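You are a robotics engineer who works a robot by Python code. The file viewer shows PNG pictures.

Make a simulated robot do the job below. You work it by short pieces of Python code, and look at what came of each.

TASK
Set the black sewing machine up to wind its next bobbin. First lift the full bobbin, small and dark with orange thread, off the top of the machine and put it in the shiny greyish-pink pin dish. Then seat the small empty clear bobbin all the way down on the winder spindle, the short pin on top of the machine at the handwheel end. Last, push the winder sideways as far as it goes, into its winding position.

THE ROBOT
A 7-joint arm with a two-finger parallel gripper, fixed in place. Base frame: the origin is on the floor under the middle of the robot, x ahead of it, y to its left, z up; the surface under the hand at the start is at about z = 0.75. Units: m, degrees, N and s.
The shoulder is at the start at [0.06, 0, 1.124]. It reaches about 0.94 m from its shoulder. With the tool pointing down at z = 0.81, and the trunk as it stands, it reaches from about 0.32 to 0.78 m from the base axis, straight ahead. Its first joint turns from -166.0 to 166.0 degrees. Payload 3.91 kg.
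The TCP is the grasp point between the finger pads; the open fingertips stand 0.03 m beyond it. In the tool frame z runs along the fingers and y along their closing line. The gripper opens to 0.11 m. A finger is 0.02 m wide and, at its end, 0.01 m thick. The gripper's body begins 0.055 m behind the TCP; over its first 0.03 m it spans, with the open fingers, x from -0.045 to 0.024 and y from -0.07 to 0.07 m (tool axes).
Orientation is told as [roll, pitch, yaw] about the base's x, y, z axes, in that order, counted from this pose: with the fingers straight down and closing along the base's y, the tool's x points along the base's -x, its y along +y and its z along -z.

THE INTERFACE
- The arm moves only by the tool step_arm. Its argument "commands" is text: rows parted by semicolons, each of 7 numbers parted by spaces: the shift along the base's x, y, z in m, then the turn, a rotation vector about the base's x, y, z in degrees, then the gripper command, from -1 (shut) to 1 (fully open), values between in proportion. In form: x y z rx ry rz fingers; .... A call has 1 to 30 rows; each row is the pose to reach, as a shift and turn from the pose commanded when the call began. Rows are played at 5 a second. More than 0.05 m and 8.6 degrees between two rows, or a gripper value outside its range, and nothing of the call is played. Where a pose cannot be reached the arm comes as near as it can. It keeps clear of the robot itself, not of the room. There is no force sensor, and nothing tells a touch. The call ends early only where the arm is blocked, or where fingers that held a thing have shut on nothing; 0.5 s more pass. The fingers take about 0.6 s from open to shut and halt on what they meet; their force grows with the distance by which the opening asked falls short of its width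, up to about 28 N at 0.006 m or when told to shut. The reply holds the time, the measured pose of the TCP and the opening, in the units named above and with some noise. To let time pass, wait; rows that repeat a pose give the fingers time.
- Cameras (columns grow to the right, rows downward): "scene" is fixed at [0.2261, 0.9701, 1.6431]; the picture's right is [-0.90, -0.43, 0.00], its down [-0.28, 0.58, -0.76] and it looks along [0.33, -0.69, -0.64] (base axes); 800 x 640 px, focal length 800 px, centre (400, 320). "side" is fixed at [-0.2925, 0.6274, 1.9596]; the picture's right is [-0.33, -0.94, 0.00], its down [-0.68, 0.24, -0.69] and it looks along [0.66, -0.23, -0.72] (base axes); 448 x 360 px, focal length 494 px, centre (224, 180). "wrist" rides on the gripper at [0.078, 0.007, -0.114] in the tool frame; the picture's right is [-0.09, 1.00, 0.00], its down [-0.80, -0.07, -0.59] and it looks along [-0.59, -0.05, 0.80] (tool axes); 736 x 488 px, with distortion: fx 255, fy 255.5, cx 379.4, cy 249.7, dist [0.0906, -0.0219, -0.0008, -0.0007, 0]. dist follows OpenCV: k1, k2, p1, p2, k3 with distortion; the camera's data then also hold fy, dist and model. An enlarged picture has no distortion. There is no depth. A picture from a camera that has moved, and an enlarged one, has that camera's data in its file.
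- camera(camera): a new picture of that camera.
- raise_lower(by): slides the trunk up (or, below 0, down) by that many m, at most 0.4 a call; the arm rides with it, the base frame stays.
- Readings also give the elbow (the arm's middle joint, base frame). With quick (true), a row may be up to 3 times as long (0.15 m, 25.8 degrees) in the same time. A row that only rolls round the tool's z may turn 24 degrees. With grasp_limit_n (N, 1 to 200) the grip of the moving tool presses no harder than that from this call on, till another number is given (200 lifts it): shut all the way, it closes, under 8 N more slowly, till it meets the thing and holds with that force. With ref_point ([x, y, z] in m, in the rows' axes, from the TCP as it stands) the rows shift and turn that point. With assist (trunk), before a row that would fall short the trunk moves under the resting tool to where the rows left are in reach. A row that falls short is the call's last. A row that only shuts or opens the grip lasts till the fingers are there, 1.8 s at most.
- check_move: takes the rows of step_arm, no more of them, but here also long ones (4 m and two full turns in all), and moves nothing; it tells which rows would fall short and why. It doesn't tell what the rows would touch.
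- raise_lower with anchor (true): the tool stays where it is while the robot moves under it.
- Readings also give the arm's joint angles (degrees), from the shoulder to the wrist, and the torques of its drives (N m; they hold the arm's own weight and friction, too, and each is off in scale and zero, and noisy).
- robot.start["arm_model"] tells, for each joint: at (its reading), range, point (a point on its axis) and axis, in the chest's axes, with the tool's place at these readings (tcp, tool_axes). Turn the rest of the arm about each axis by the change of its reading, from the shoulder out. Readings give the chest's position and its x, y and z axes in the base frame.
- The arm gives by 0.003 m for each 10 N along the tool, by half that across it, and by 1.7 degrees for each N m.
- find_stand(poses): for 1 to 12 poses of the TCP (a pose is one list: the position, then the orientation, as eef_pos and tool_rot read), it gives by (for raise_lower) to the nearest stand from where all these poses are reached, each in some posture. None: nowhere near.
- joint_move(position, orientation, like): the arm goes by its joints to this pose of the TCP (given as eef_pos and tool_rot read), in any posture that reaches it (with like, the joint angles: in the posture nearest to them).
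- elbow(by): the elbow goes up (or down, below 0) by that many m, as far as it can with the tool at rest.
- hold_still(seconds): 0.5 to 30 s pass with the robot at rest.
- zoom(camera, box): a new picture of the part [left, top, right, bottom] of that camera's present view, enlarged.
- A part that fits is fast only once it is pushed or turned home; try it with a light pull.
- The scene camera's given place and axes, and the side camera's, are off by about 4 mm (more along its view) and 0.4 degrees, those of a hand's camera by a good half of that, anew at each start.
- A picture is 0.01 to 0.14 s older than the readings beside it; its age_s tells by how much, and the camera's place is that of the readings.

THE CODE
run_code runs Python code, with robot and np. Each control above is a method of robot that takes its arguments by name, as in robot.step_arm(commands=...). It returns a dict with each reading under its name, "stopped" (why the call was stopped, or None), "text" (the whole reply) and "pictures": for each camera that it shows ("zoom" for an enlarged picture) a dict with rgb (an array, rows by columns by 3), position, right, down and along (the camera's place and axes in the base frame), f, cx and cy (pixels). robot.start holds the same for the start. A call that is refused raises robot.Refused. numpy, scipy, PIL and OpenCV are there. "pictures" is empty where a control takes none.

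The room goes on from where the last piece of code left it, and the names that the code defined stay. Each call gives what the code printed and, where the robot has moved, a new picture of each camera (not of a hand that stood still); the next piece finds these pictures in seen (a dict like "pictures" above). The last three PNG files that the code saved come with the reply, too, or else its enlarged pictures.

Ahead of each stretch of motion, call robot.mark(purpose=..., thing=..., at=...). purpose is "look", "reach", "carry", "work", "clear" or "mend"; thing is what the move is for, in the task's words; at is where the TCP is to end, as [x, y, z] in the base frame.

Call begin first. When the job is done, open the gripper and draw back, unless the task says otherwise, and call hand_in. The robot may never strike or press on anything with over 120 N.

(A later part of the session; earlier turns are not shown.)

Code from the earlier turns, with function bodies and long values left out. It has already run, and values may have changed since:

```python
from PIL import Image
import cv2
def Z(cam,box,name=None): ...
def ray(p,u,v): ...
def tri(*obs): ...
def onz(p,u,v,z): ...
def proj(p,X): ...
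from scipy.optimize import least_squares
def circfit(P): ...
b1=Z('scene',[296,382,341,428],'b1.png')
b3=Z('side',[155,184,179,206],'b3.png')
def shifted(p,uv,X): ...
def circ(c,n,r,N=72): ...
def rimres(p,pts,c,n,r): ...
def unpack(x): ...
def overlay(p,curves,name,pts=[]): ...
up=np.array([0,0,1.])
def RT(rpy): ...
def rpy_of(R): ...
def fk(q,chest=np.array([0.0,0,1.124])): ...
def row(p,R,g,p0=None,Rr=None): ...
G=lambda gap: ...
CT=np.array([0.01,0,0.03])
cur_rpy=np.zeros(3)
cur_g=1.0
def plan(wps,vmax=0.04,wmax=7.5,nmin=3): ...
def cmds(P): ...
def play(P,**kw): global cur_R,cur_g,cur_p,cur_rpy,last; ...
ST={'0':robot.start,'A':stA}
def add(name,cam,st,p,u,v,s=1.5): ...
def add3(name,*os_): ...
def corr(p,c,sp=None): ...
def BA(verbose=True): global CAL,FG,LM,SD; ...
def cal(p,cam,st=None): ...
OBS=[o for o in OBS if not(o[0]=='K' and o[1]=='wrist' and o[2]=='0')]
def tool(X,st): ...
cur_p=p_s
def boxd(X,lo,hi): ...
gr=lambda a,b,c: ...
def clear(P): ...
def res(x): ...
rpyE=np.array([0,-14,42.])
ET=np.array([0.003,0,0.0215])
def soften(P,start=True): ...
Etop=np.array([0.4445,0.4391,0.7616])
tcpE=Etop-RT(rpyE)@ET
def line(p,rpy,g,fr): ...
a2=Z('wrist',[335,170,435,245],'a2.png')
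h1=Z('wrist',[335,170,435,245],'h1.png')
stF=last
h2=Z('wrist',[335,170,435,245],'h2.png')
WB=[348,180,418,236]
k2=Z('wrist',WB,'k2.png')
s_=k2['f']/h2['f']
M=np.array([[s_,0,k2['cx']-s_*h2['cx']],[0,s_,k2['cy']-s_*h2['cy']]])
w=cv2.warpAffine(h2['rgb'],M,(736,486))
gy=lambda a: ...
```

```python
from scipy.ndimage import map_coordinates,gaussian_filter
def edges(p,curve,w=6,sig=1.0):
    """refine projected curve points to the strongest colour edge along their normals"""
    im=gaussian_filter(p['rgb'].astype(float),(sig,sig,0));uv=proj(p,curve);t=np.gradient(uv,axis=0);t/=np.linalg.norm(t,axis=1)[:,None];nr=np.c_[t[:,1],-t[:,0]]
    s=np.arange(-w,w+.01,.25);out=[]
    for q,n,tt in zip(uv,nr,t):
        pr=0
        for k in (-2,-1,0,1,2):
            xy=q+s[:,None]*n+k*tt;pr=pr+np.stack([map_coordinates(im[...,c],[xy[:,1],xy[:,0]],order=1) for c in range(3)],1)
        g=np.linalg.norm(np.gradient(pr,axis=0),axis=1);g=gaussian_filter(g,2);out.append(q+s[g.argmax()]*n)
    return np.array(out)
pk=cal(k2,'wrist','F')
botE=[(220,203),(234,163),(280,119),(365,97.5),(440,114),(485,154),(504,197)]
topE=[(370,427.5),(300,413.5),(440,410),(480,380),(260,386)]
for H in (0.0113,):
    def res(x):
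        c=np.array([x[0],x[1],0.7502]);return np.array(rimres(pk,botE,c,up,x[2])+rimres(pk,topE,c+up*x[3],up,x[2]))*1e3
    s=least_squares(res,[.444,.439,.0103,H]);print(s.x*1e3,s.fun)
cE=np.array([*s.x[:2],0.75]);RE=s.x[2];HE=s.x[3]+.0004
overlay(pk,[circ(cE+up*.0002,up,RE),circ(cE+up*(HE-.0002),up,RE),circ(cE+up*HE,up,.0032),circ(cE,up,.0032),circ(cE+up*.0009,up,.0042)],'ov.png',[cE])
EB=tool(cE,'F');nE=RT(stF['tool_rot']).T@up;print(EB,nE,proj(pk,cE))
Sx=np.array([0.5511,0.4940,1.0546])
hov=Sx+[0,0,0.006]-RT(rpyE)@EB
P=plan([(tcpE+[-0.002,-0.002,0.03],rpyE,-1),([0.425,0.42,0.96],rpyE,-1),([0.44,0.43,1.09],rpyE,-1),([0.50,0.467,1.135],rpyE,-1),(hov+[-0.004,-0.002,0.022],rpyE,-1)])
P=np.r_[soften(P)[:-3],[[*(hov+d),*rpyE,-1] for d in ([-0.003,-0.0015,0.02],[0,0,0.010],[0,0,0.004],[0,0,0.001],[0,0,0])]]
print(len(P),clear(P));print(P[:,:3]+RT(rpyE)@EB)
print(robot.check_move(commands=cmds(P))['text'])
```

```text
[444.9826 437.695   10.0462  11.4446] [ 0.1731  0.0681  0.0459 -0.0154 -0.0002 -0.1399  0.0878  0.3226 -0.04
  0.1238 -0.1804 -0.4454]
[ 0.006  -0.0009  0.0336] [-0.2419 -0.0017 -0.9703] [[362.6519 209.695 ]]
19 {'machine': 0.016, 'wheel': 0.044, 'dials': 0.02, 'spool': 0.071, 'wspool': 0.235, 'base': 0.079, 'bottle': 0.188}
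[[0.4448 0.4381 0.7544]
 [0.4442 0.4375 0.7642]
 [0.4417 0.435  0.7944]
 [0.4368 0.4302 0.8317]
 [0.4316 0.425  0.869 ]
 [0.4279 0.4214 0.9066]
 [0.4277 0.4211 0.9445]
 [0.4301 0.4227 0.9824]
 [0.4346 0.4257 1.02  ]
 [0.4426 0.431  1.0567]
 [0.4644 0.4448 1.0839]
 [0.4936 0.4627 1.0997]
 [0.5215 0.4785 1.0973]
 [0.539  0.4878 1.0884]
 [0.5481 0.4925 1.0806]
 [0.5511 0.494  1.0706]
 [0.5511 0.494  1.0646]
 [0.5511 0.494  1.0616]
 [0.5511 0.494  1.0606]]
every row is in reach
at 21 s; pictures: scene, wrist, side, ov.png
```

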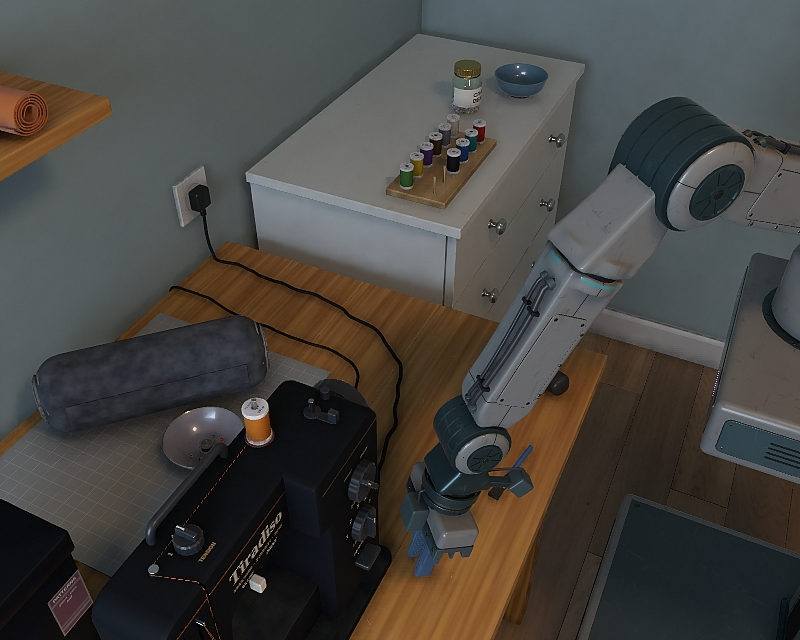

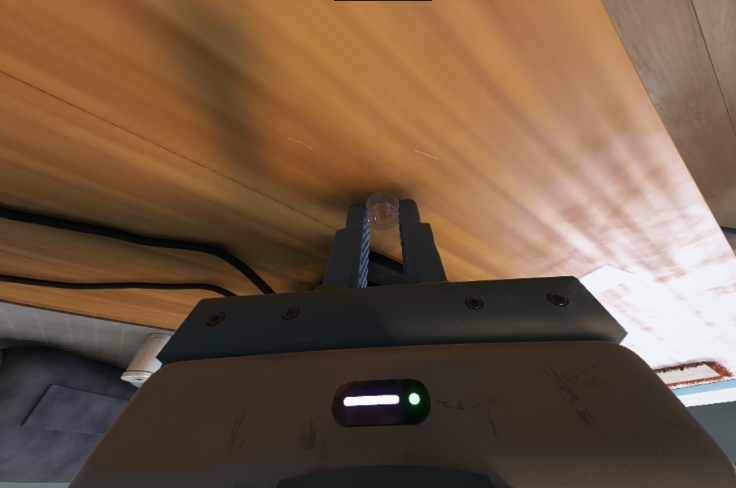

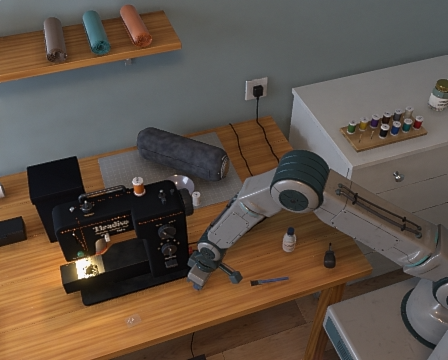

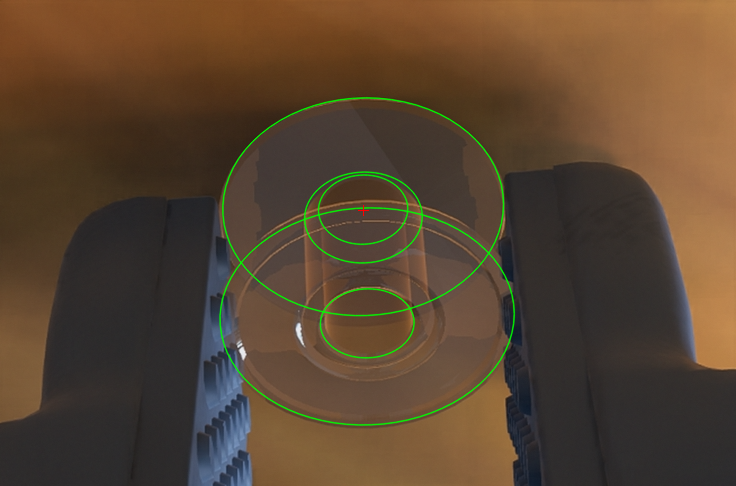

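```python
seat=Sx-[0,0,0.016]-RT(rpyE)@EB
robot.mark(purpose='carry',thing='empty clear bobbin to the winder spindle',at=[float(v) for v in seat])
play(P);stG=last
SB=[292,372,342,428];DB=[150,178,180,206]
a1=Z('scene',SB,'a1.png')
a2=Z('wrist',[338,165,428,236],'a2.png')
a3=Z('side',DB,'a3.png')
```

```text
cmd [0.5488 0.4932 1.0947] [  0. -14.  42.] stopped: None
clock: 24.9
eef_pos: [0.5482, 0.4919, 1.0946]
tool_rot: [-0.1, -14.1, 42.0]
finger_gap: 0.0187
joint angles: [-50.0, 46.1, -8.8, 61.4, 6.6, 59.0, 0.0]
joint torques: [-0.38, -25.14, -0.1, -6.25, -0.07, -0.1, 0.19]
elbow: [0.2571, 0.2265, 1.36]
joints allow a turn about the tool's z of: [190.0, -190.0]
trunk travel left (down, up): [-0.569, 0.041]
chest position: [0.0014, 0.0008, 1.1239]
chest axes: [[1.0, 0.0, 0.0], [0.0, 1.0, -0.0003], [0.0, 0.0003, 1.0]]
at 25 s; pictures: scene, wrist, side, a1.png, a2.png, a3.png
```

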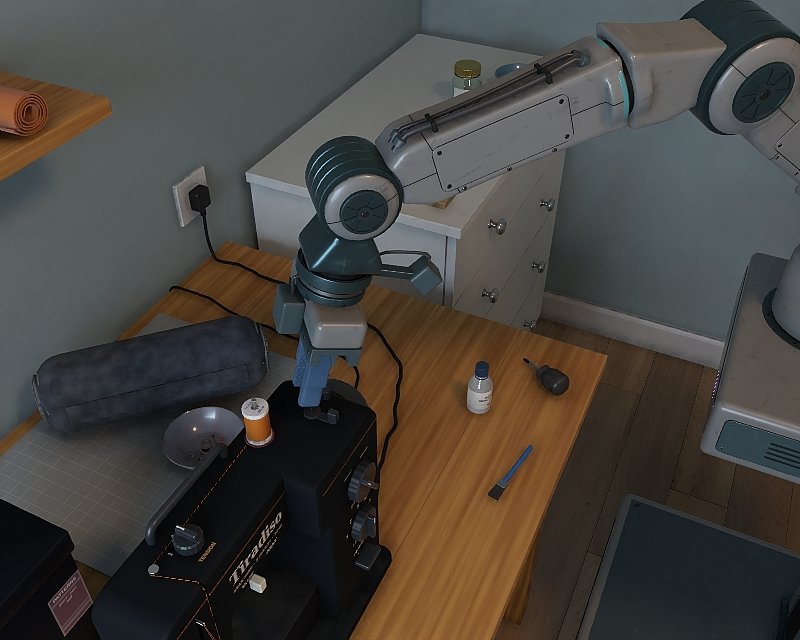

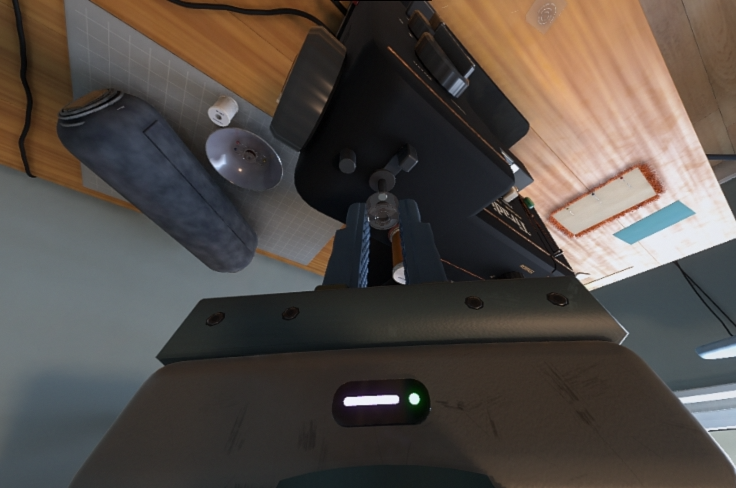

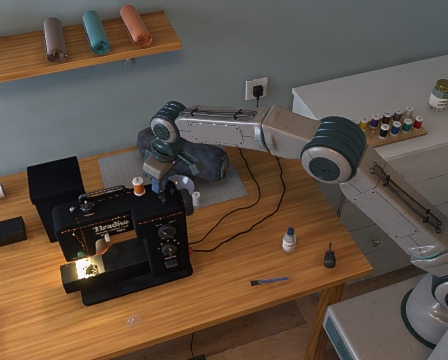

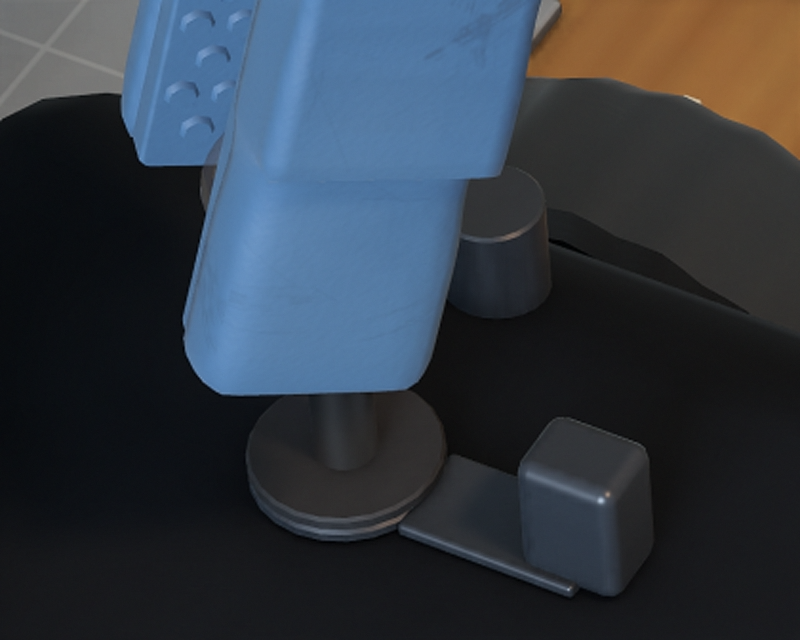

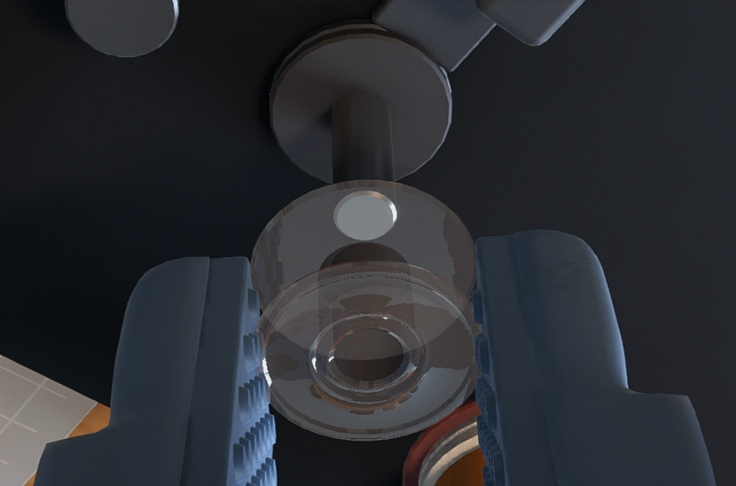

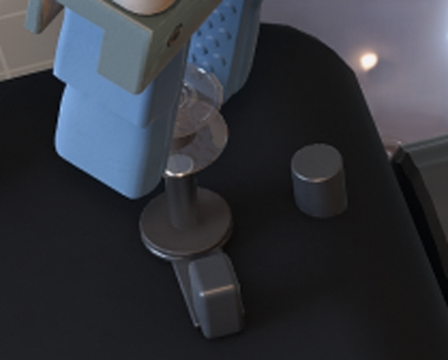

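```python
def bright(p,name,g=0.6,sc=1):
    im=np.clip((p['rgb']/255.)**g*255,0,255).astype(np.uint8)
    if sc!=1: im=cv2.resize(im,None,fx=sc,fy=sc,interpolation=cv2.INTER_CUBIC)
    q=dict(p);q.update(rgb=im,f=p['f']*sc,cx=(p['cx']+.5)*sc-.5,cy=(p['cy']+.5)*sc-.5)
    if name: Image.fromarray(im).save(name)
    return q
SB2=[294,376,326,420];WB2=[360,186,406,232];DB2=[155,181,170,199]
q1=bright(Z('scene',SB2),'q1.png');q2=bright(Z('wrist',WB2),'q2.png');q3=bright(Z('side',DB2),'q3.png',sc=2)
```

```text
at 25 s; pictures: q1.png, q2.png, q3.png
```

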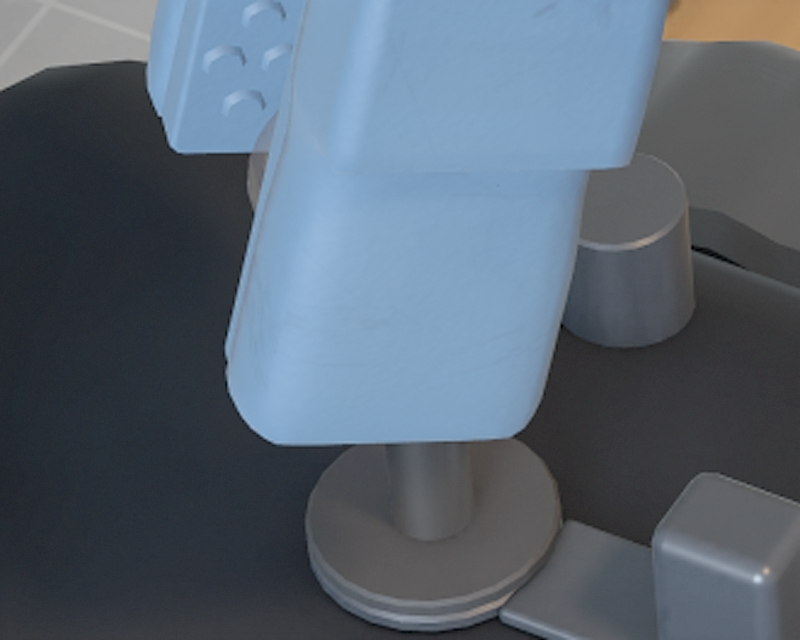

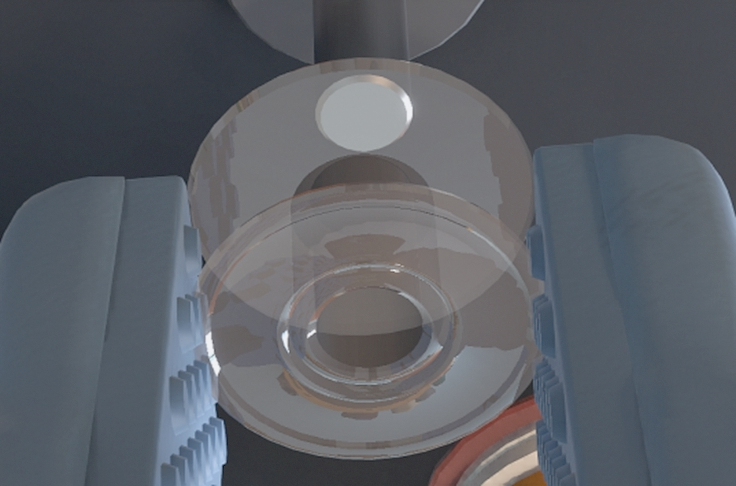

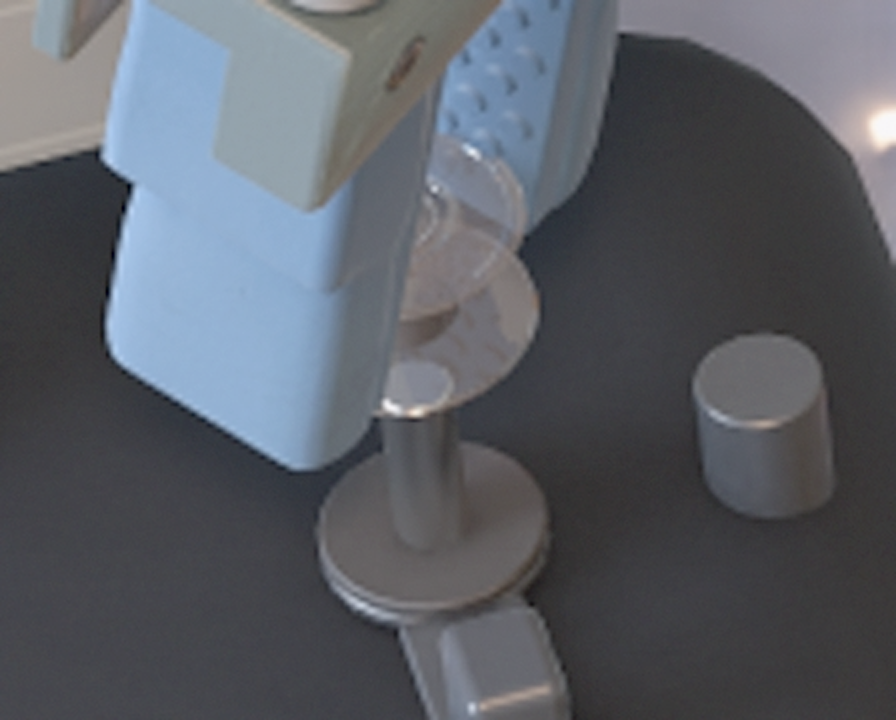

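```python
ST['G']=stG;SD['G']=np.zeros(6)
def conv(p,q,uv): return (np.array(uv)-[p['cx'],p['cy']])/p['f']*q['f']+[q['cx'],q['cy']]
dS=shifted(cal(b1,'scene'),(300,258.5),Sx)['position']-cal(b1,'scene')['position']
dD=shifted(cal(q3,'side'),(416,387),Sx)['position']-cal(q3,'side')['position']
print(conv(b3,q3,(135,113)))
def loc(p,cam):
    q=cal(p,cam);q['position']=q['position']+(dS if cam=='scene' else dD);return q
Q1=loc(q1,'scene');Q3=loc(q3,'side');Q2=shifted(cal(q2,'wrist','G'),(364,115.5),Sx)
print(Q2['position']-cal(q2,'wrist','G')['position'])
obsT=[(Q1,[(247,185),(252,152),(270,122),(254,210)]),(Q2,[(370,460),(290,449),(235,418),(450,444),(500,410)]),(Q3,[(526,212),(510,170),(470,141)])]
obsB=[(Q2,[(188,190),(210,129),(265,81),(365,58),(450,75),(505,115),(532,175)]),(Q3,[(539,310),(528,350),(490,390),(455,407)])]
obsB2=[(Q2,[(370,336),(260,311),(225,280),(480,293),(510,259)])]   # upper edge of the lower flange
def res(x):
    c=x[:3];n=np.array([x[3],x[4],1]);n/=np.linalg.norm(n);R_,H=x[5],x[6];r=[]
    for p,pts in obsT: r+=rimres(p,pts,c+n*(H-.0002),n,R_)
    for p,pts in obsB: r+=rimres(p,pts,c+n*.0002,n,R_)
    for p,pts in obsB2: r+=rimres(p,pts,c+n*.0006,n,R_)
    return np.r_[np.array(r)/1e-4,(H-.0117)/.0002]
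s=least_squares(res,[*(Sx+[0,0,.006]),0,0,.0102,.0117],x_scale=1e-3)
print((s.x[:3]-Sx)*1e3,np.degrees(s.x[3:5]),s.x[5:]*1e3,s.fun.std(),np.sqrt(np.diag(np.linalg.inv(s.jac.T@s.jac)))*1e3)
cG=s.x[:3].copy();nG=np.array([*s.x[3:5],1]);nG/=np.linalg.norm(nG);RE,HE=s.x[5:]
def model(c,n): return [circ(c+n*.0002,n,RE),circ(c+n*(HE-.0002),n,RE),circ(c+n*HE,n,.0032),circ(c,n,.0032),circ(Sx-up*.0003,up,.003),circ(Sx-up*.016,up,.009)]
for i,p in enumerate((Q1,Q2,Q3)): overlay(p,model(cG,nG),f'ov{i}.png')
```

```text
[414.5 386.5]
[ 0.0005 -0.0002  0.0002]
[0.7403 0.0959 6.7526] [-1.4538 -0.5081] [10.1988 11.7785] 1.0674601708900613 [0.0682 0.0488 0.0944 5.4629 6.995  0.0242 0.0771]
at 25 s; pictures: ov0.png, ov1.png, ov2.png
```

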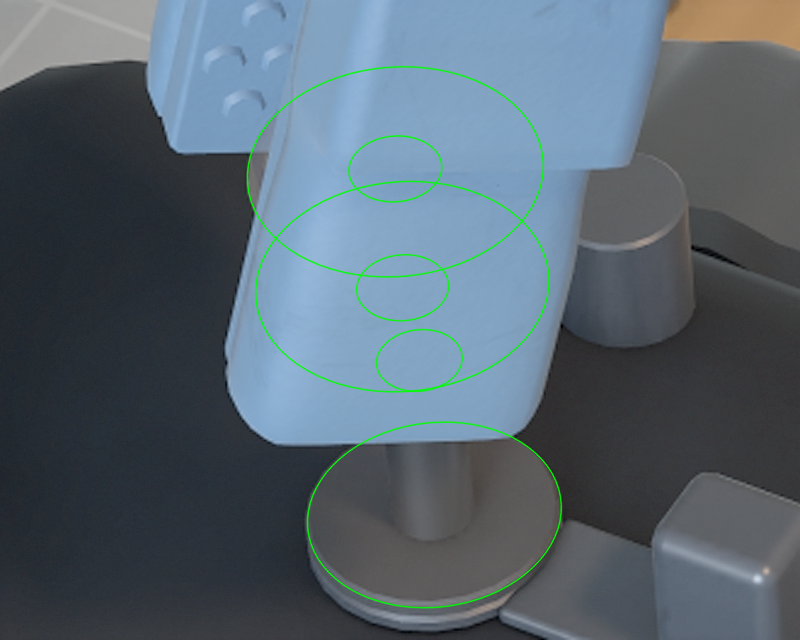

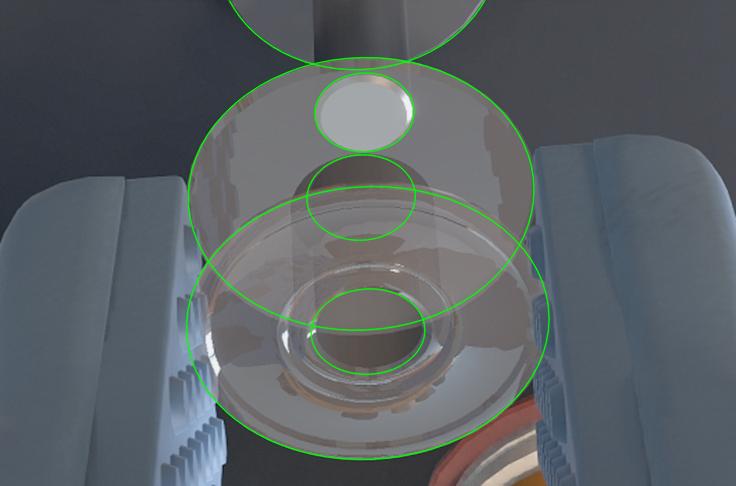

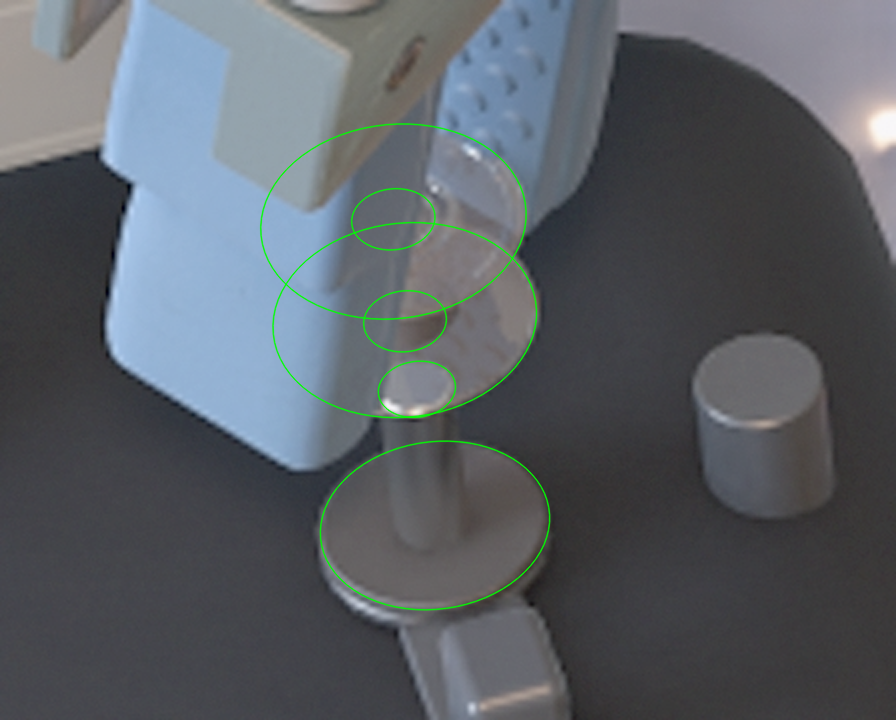

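```python
EBc=cG-Q2['position'];A_=np.array([Q2['right'],Q2['down'],Q2['along']]);EBcam=A_@EBc;nEcam=A_@nG
q1G,q2G,q3G=q1,q2,q3
play(line(cur_p+[-0.0006,-0.0002,-0.005],rpyE,-1,[.3,.65,.9,1]));stH=last
q1=bright(Z('scene',SB2),'q1.png');q2=bright(Z('wrist',WB2),'q2.png');q3=bright(Z('side',DB2),'q3.png',sc=2)
```

```text
cmd [0.5482 0.493  1.0897] [  0. -14.  42.] stopped: None
clock: 26.0
eef_pos: [0.5495, 0.4935, 1.089]
tool_rot: [-0.1, -14.0, 42.0]
finger_gap: 0.0187
joint angles: [-49.9, 46.4, -8.7, 61.8, 6.6, 58.3, 0.0]
joint torques: [-0.09, -25.88, -0.03, -6.26, -0.03, -0.26, 0.13]
elbow: [0.2579, 0.2278, 1.3597]
joints allow a turn about the tool's z of: [190.0, -190.0]
trunk travel left (down, up): [-0.569, 0.041]
chest position: [0.0016, 0.0009, 1.1239]
chest axes: [[1.0, 0.0, -0.0002], [0.0, 1.0, -0.0004], [0.0002, 0.0004, 1.0]]
at 26 s; pictures: scene, wrist, side, q1.png, q2.png, q3.png
```

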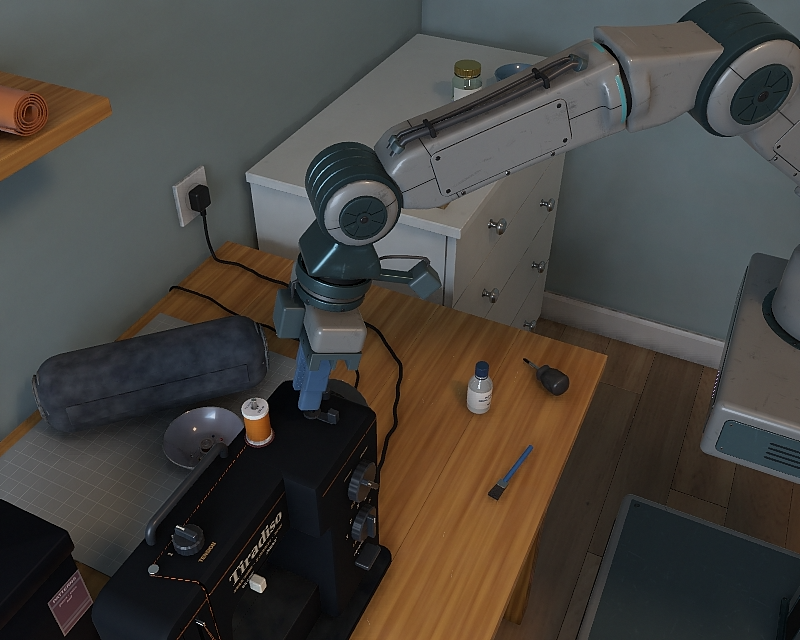

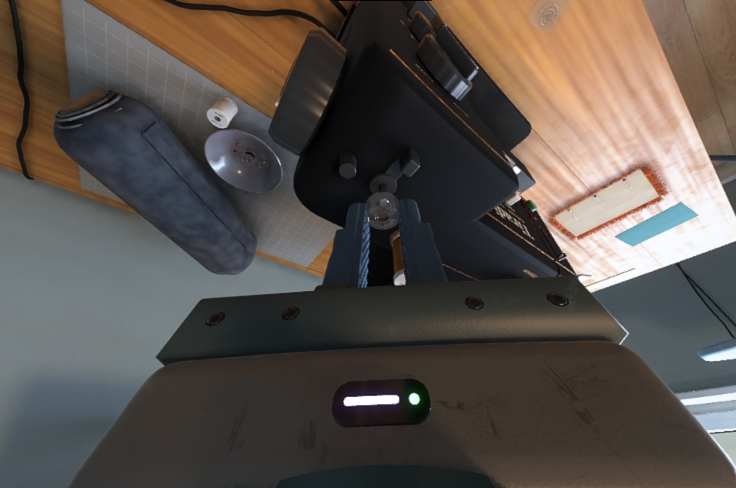

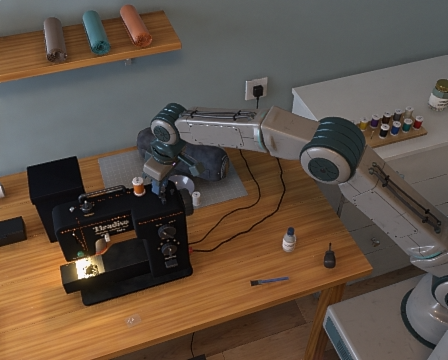

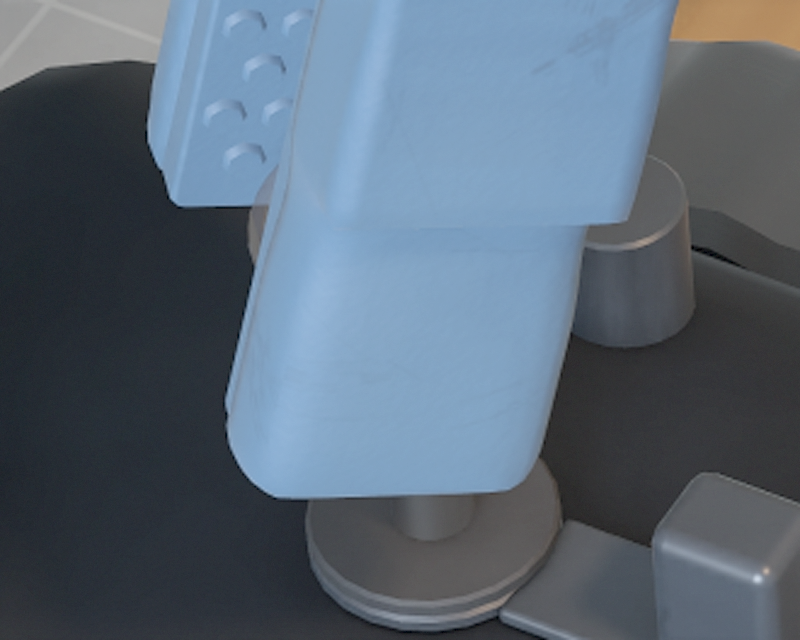

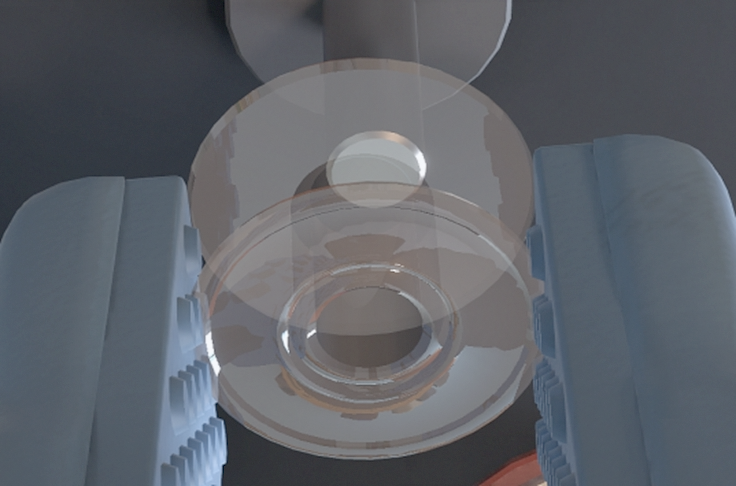

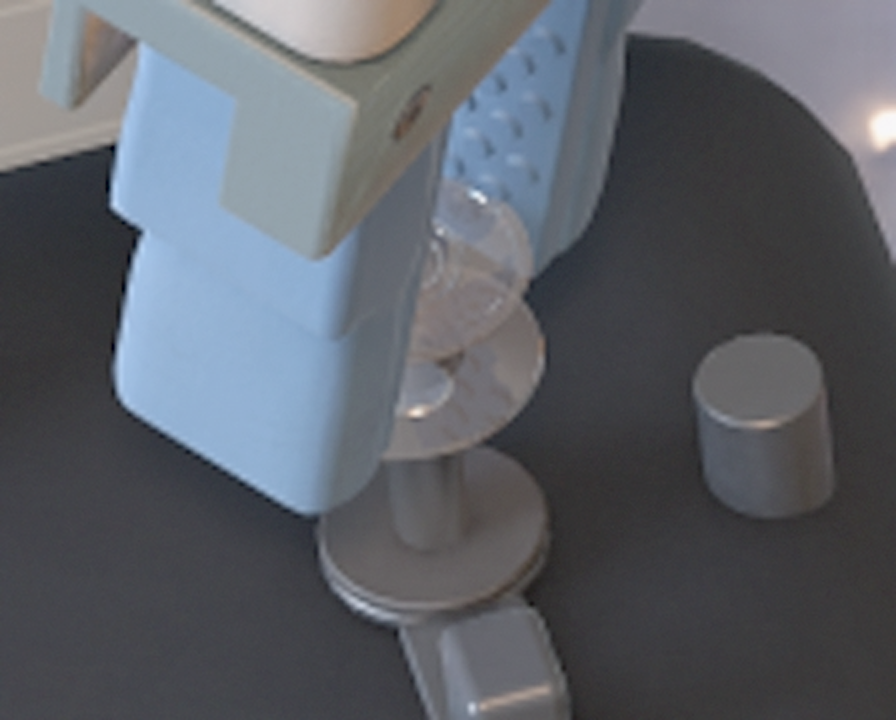

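```python
def track(a,b,box,guess=None):
    l,t,r,bt=box;T=gy(a['rgb'])[t:bt,l:r];I=gy(b['rgb'])
    m=cv2.matchTemplate(I,T,cv2.TM_CCOEFF_NORMED);_,sc,_,(x,y)=cv2.minMaxLoc(m)
    sub=lambda u,v,w:0.5*(u-w)/(u-2*v+w)
    dx=sub(*m[y,x-1:x+2]) if 0<x<m.shape[1]-1 else 0;dy=sub(*m[y-1:y+2,x]) if 0<y<m.shape[0]-1 else 0
    return np.array([x+dx-l,y+dy-t]),round(sc,3)
def offset(q1,q3,suv=None):
    s1,c1=track(q1G,q1,(175,0,290,135));s3,c3=track(q3G,q3,(130,130,400,330))
    X1=onz(Q1,232,68,cG[2]+0.012);X3=onz(Q3,265,230,cG[2]+0.03)
    def res(d):
        r=list(proj(Q1,X1+d)[0]-proj(Q1,X1)[0]-s1)+list((proj(Q3,X3+d)[0]-proj(Q3,X3)[0]-s3)*0.5)
        if suv is not None: r+=list(proj(Q2,Sx-d)[0]-suv)
        return np.array(r)
    s=least_squares(res,np.zeros(3),x_scale=1e-3);print(s1,c1,s3,c3,s.fun);return cG+s.x-Sx
print(offset(q1,q3,(376,169))*1e3,offset(q1,q3)*1e3)
print(q2['position']-q2G['position'])
for st in (stG,stH): print(fk(st['joint angles'])[0])
```

```text
[ 0.3099 54.1184] 0.975 [ 7.405  47.0882] 0.998 [-1.262  -0.9783 -0.3495 -1.2224 -0.871   1.5783]
[ 0.3099 54.1184] 0.975 [ 7.405  47.0882] 0.998 [ 0.0867  0.1761  0.0445 -0.4216]
[ 1.4068 -0.0278  1.1259] [ 1.3246 -0.0579  1.0203]
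[ 0.0009 -0.0008 -0.0058]
[0.5481 0.4929 1.0951]
[0.5489 0.4927 1.0893]
at 26 s; pictures: none, as the robot has not moved
```

```python
q2H=q2
play(line(cur_p+[-0.0009,0,-0.0002],rpyE,-1,[.6,1]));stI=last
q1=bright(Z('scene',SB2),'q1.png');q2=bright(Z('wrist',WB2),'q2.png');q3=bright(Z('side',DB2),'q3.png',sc=2)
print(offset(q1,q3)*1e3,q2['position']-q2G['position'])
```

```text
cmd [0.5473 0.493  1.0895] [  0. -14.  42.] stopped: None
clock: 26.8
eef_pos: [0.548, 0.4919, 1.0894]
tool_rot: [-0.1, -14.1, 42.0]
finger_gap: 0.0187
joint angles: [-50.0, 46.1, -8.7, 62.4, 6.6, 58.0, 0.0]
joint torques: [-0.49, -25.6, 0.16, -6.39, -0.08, -0.12, 0.23]
elbow: [0.2595, 0.2245, 1.3595]
joints allow a turn about the tool's z of: [190.0, -190.0]
trunk travel left (down, up): [-0.569, 0.041]
chest position: [0.0014, 0.0007, 1.1239]
chest axes: [[1.0, 0.0, 0.0], [0.0, 1.0, -0.0002], [0.0, 0.0002, 1.0]]
[28.5998 55.9911] 0.968 [18.8799 64.4252] 0.997 [ 0.3315  0.6735  0.1714 -1.6118]
[-0.7795 -0.4712  1.3235] [ 0.0002 -0.0006 -0.0052]
at 27 s; pictures: scene, wrist, side, q1.png, q2.png, q3.png
```

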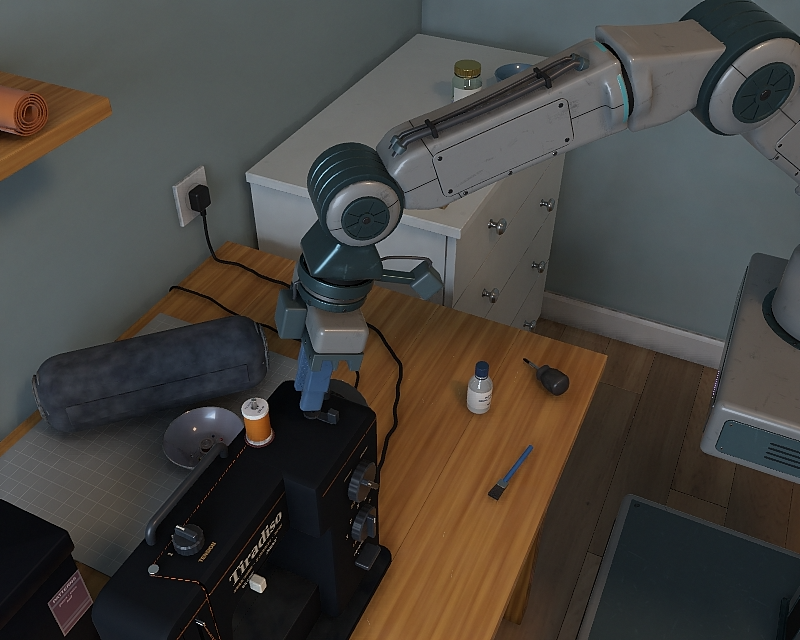

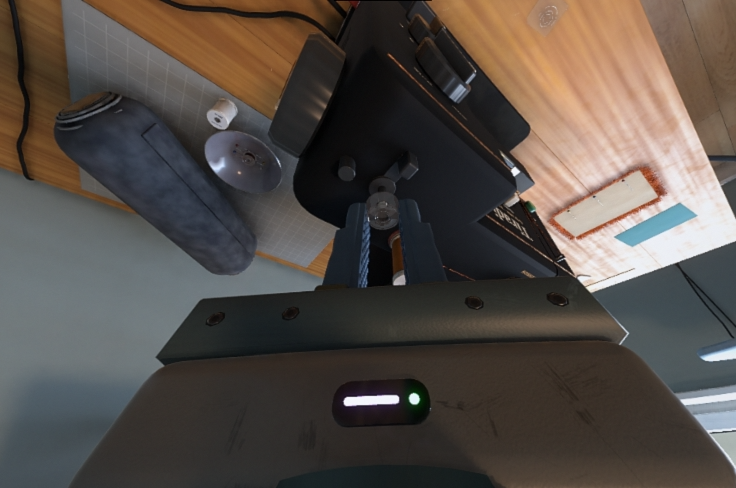

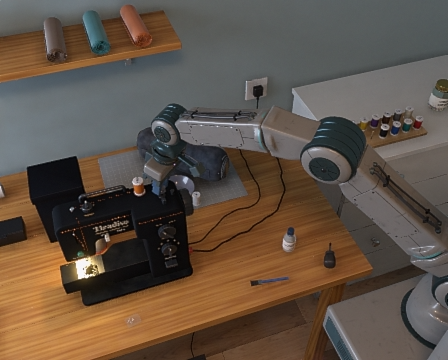

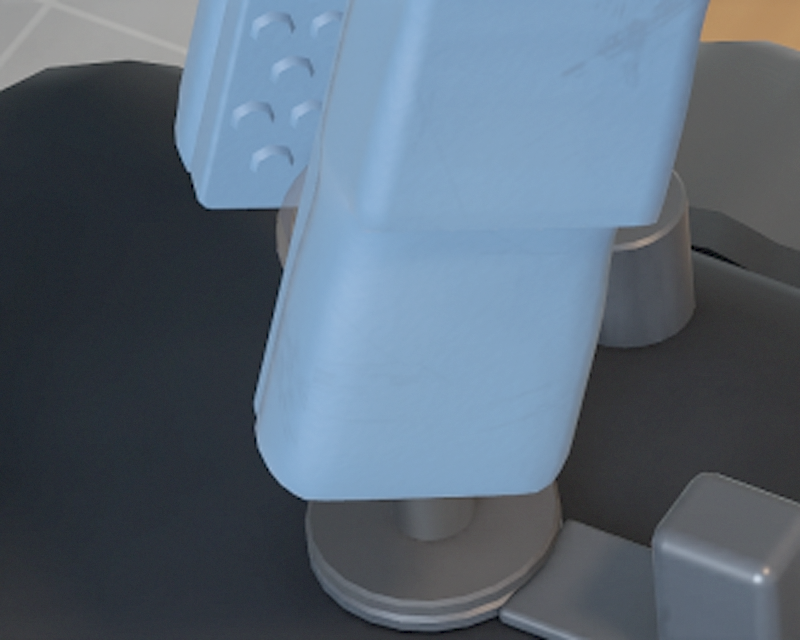

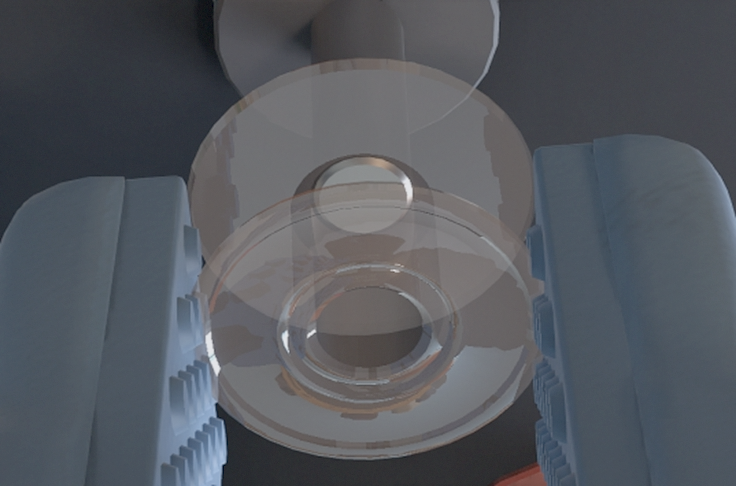

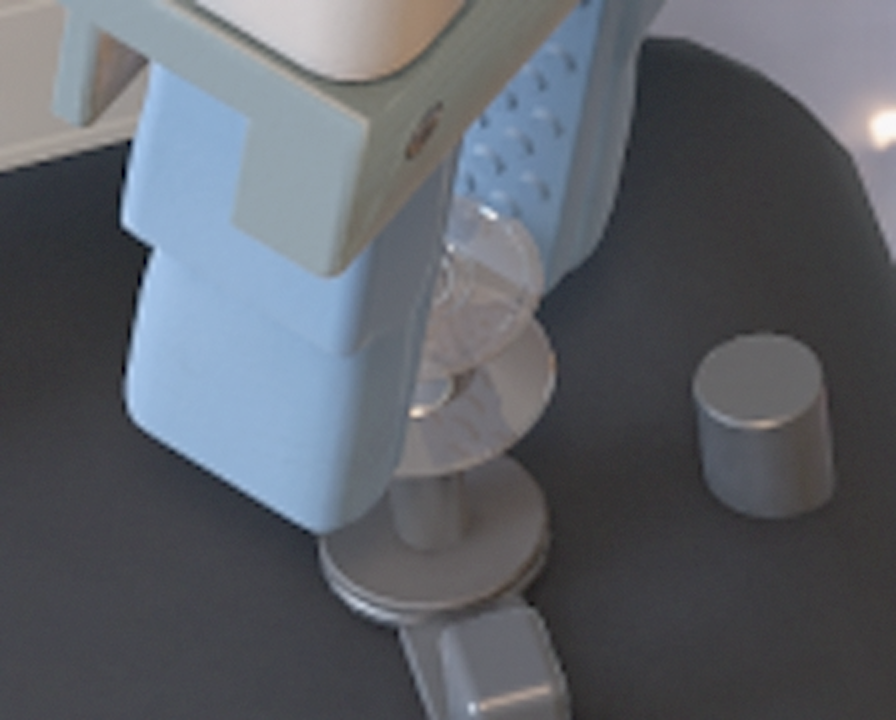

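```python
c=cur_p.copy()
P=np.array([[*(c+np.array(d)*1e-3),*rpyE,-1] for d in ([.25,.15,-.6],[.4,.25,-1.4],[.4,.25,-2.2],[.4,.25,-3.0])])
play(P);stJ=last
q1=bright(Z('scene',SB2),'q1.png');q2=bright(Z('wrist',WB2),'q2.png');q3=bright(Z('side',DB2),'q3.png',sc=2)
print(offset(q1,q3)*1e3,q2['position']-q2G['position'])
```

```text
cmd [0.5477 0.4932 1.0865] [  0. -14.  42.] stopped: None
clock: 28.6
eef_pos: [0.5475, 0.4933, 1.088]
tool_rot: [-0.1, -14.2, 42.0]
finger_gap: 0.0187
joint angles: [-50.1, 46.1, -8.7, 62.4, 6.5, 57.7, 0.1]
joint torques: [-1.65, -24.07, 0.13, -5.21, 0.0, 0.27, 0.21]
elbow: [0.2595, 0.2245, 1.3595]
joints allow a turn about the tool's z of: [190.0, -190.0]
trunk travel left (down, up): [-0.569, 0.041]
chest position: [0.0015, 0.0007, 1.1239]
chest axes: [[1.0, 0.0, 0.0], [0.0, 1.0, -0.0002], [0.0, 0.0002, 1.0]]
[20.0703 72.5898] 0.965 [15.411  75.7995] 0.993 [ 0.4467  0.9081  0.2325 -2.1728]
[-0.0948 -0.2108 -0.4039] [-0.0017 -0.0001 -0.0072]
at 29 s; pictures: scene, wrist, side, q1.png, q2.png, q3.png
```

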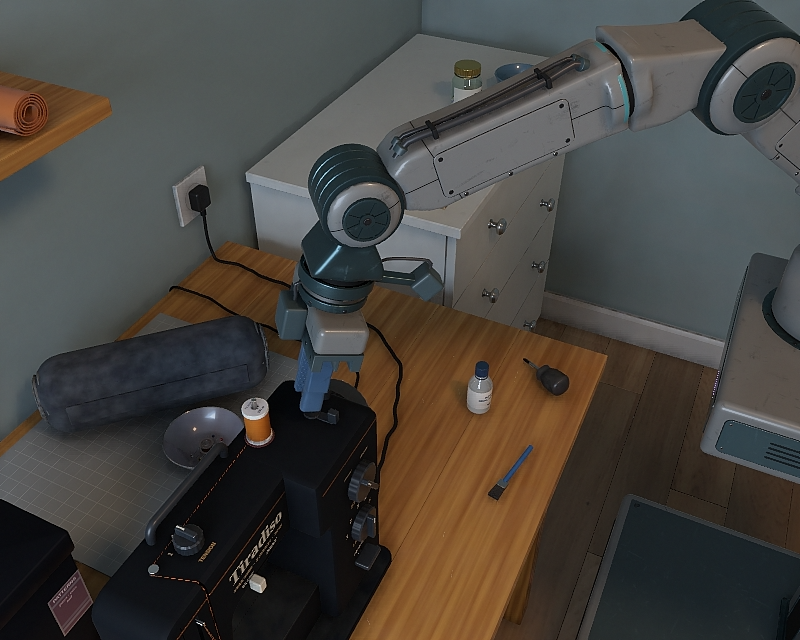

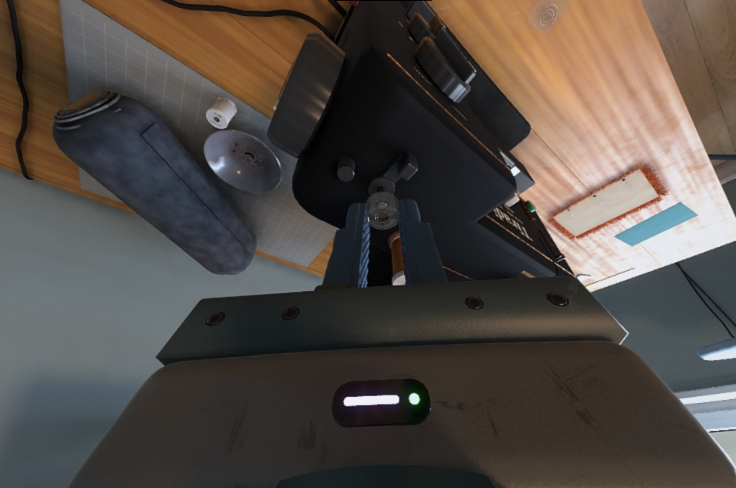

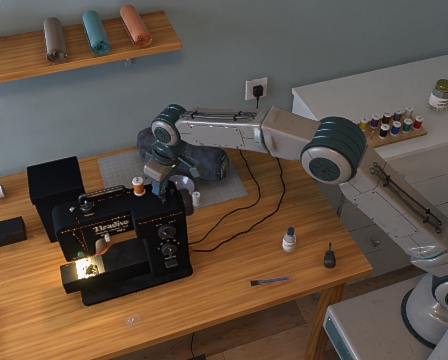

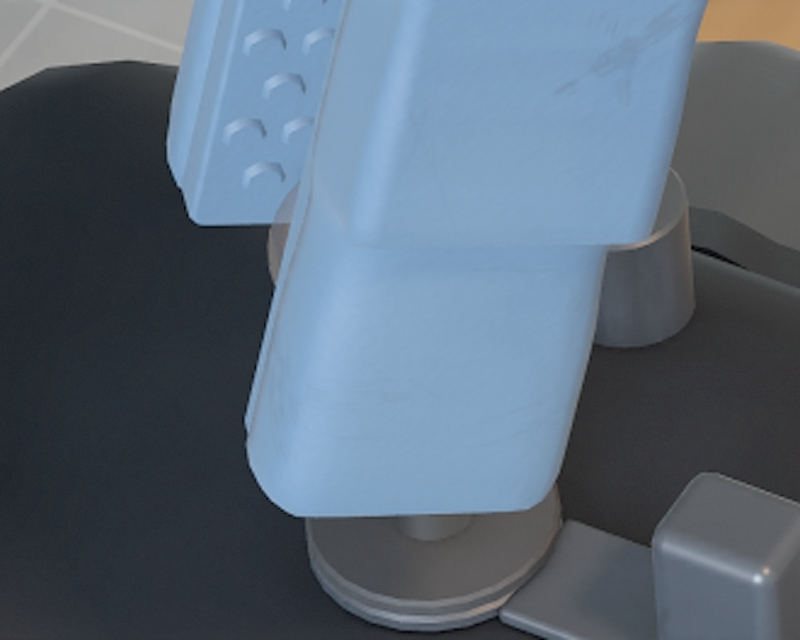

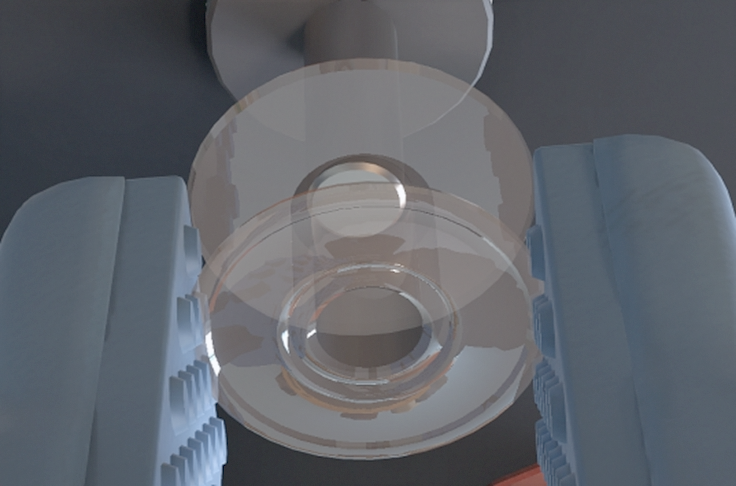

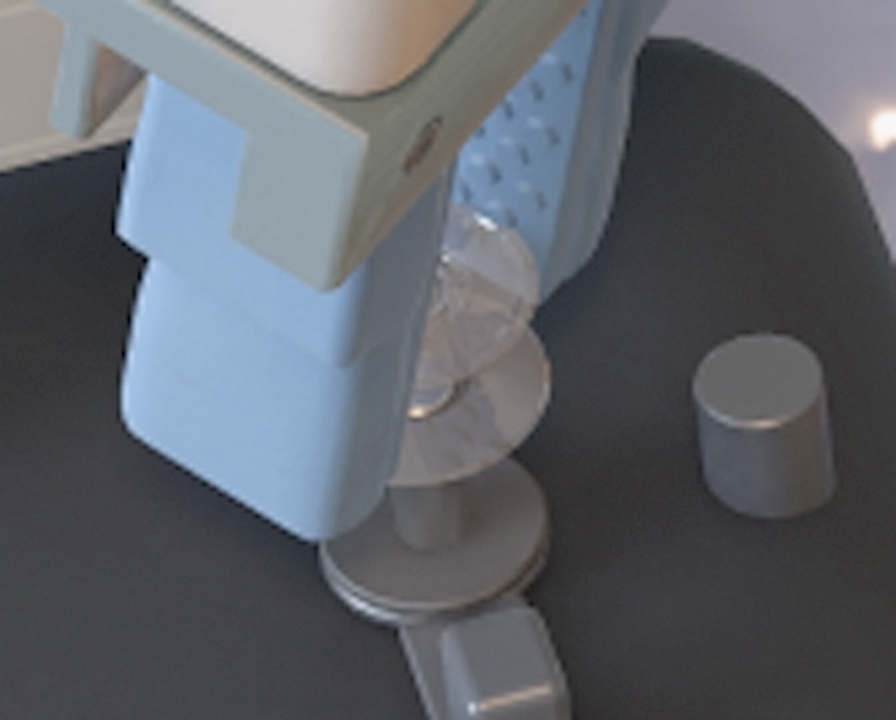

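```python
print(offset(q1,q3,(356,200))*1e3,proj(Q2,cG))
c=cur_p.copy()
P=np.array([[*(c+np.array(d)*1e-3),*rpyE,-1] for d in ([.3,-.07,0],[.55,-.15,-.1],[.55,-.15,-.6])])
play(P);stK=last
q1=bright(Z('scene',SB2),'q1.png');q2=bright(Z('wrist',WB2),'q2.png');q3=bright(Z('side',DB2),'q3.png',sc=2)
print(offset(q1,q3)*1e3,q2['position']-q2G['position'])
```

```text
[20.0703 72.5898] 0.965 [15.411  75.7995] 0.993 [ 0.6262  0.5521 -1.5609 -2.4766  0.1812  0.5234]
[-0.3235  0.0861 -0.0018] [[360.6728 197.7667]]
cmd [0.5482 0.4931 1.0859] [  0. -14.  42.] stopped: None
clock: 30.5
eef_pos: [0.5471, 0.4932, 1.088]
tool_rot: [-0.1, -14.2, 42.0]
finger_gap: 0.0187
joint angles: [-50.1, 46.1, -8.8, 62.5, 6.5, 57.7, 0.1]
joint torques: [-0.13, -22.39, 0.23, -5.13, 0.09, 0.1, 0.2]
elbow: [0.2595, 0.2245, 1.3595]
joints allow a turn about the tool's z of: [190.0, -190.0]
trunk travel left (down, up): [-0.569, 0.041]
chest position: [0.0013, 0.0005, 1.1239]
chest axes: [[1.0, 0.0, 0.0001], [0.0, 1.0, 0.0], [-0.0001, 0.0, 1.0]]
[25.8038 74.0825] 0.965 [16.0195 76.6185] 0.994 [ 0.2081  0.423   0.1085 -1.0121]
[-0.6095 -0.1288 -0.2067] [-0.0018 -0.0001 -0.0072]
at 31 s; pictures: scene, wrist, side, q1.png, q2.png, q3.png
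```

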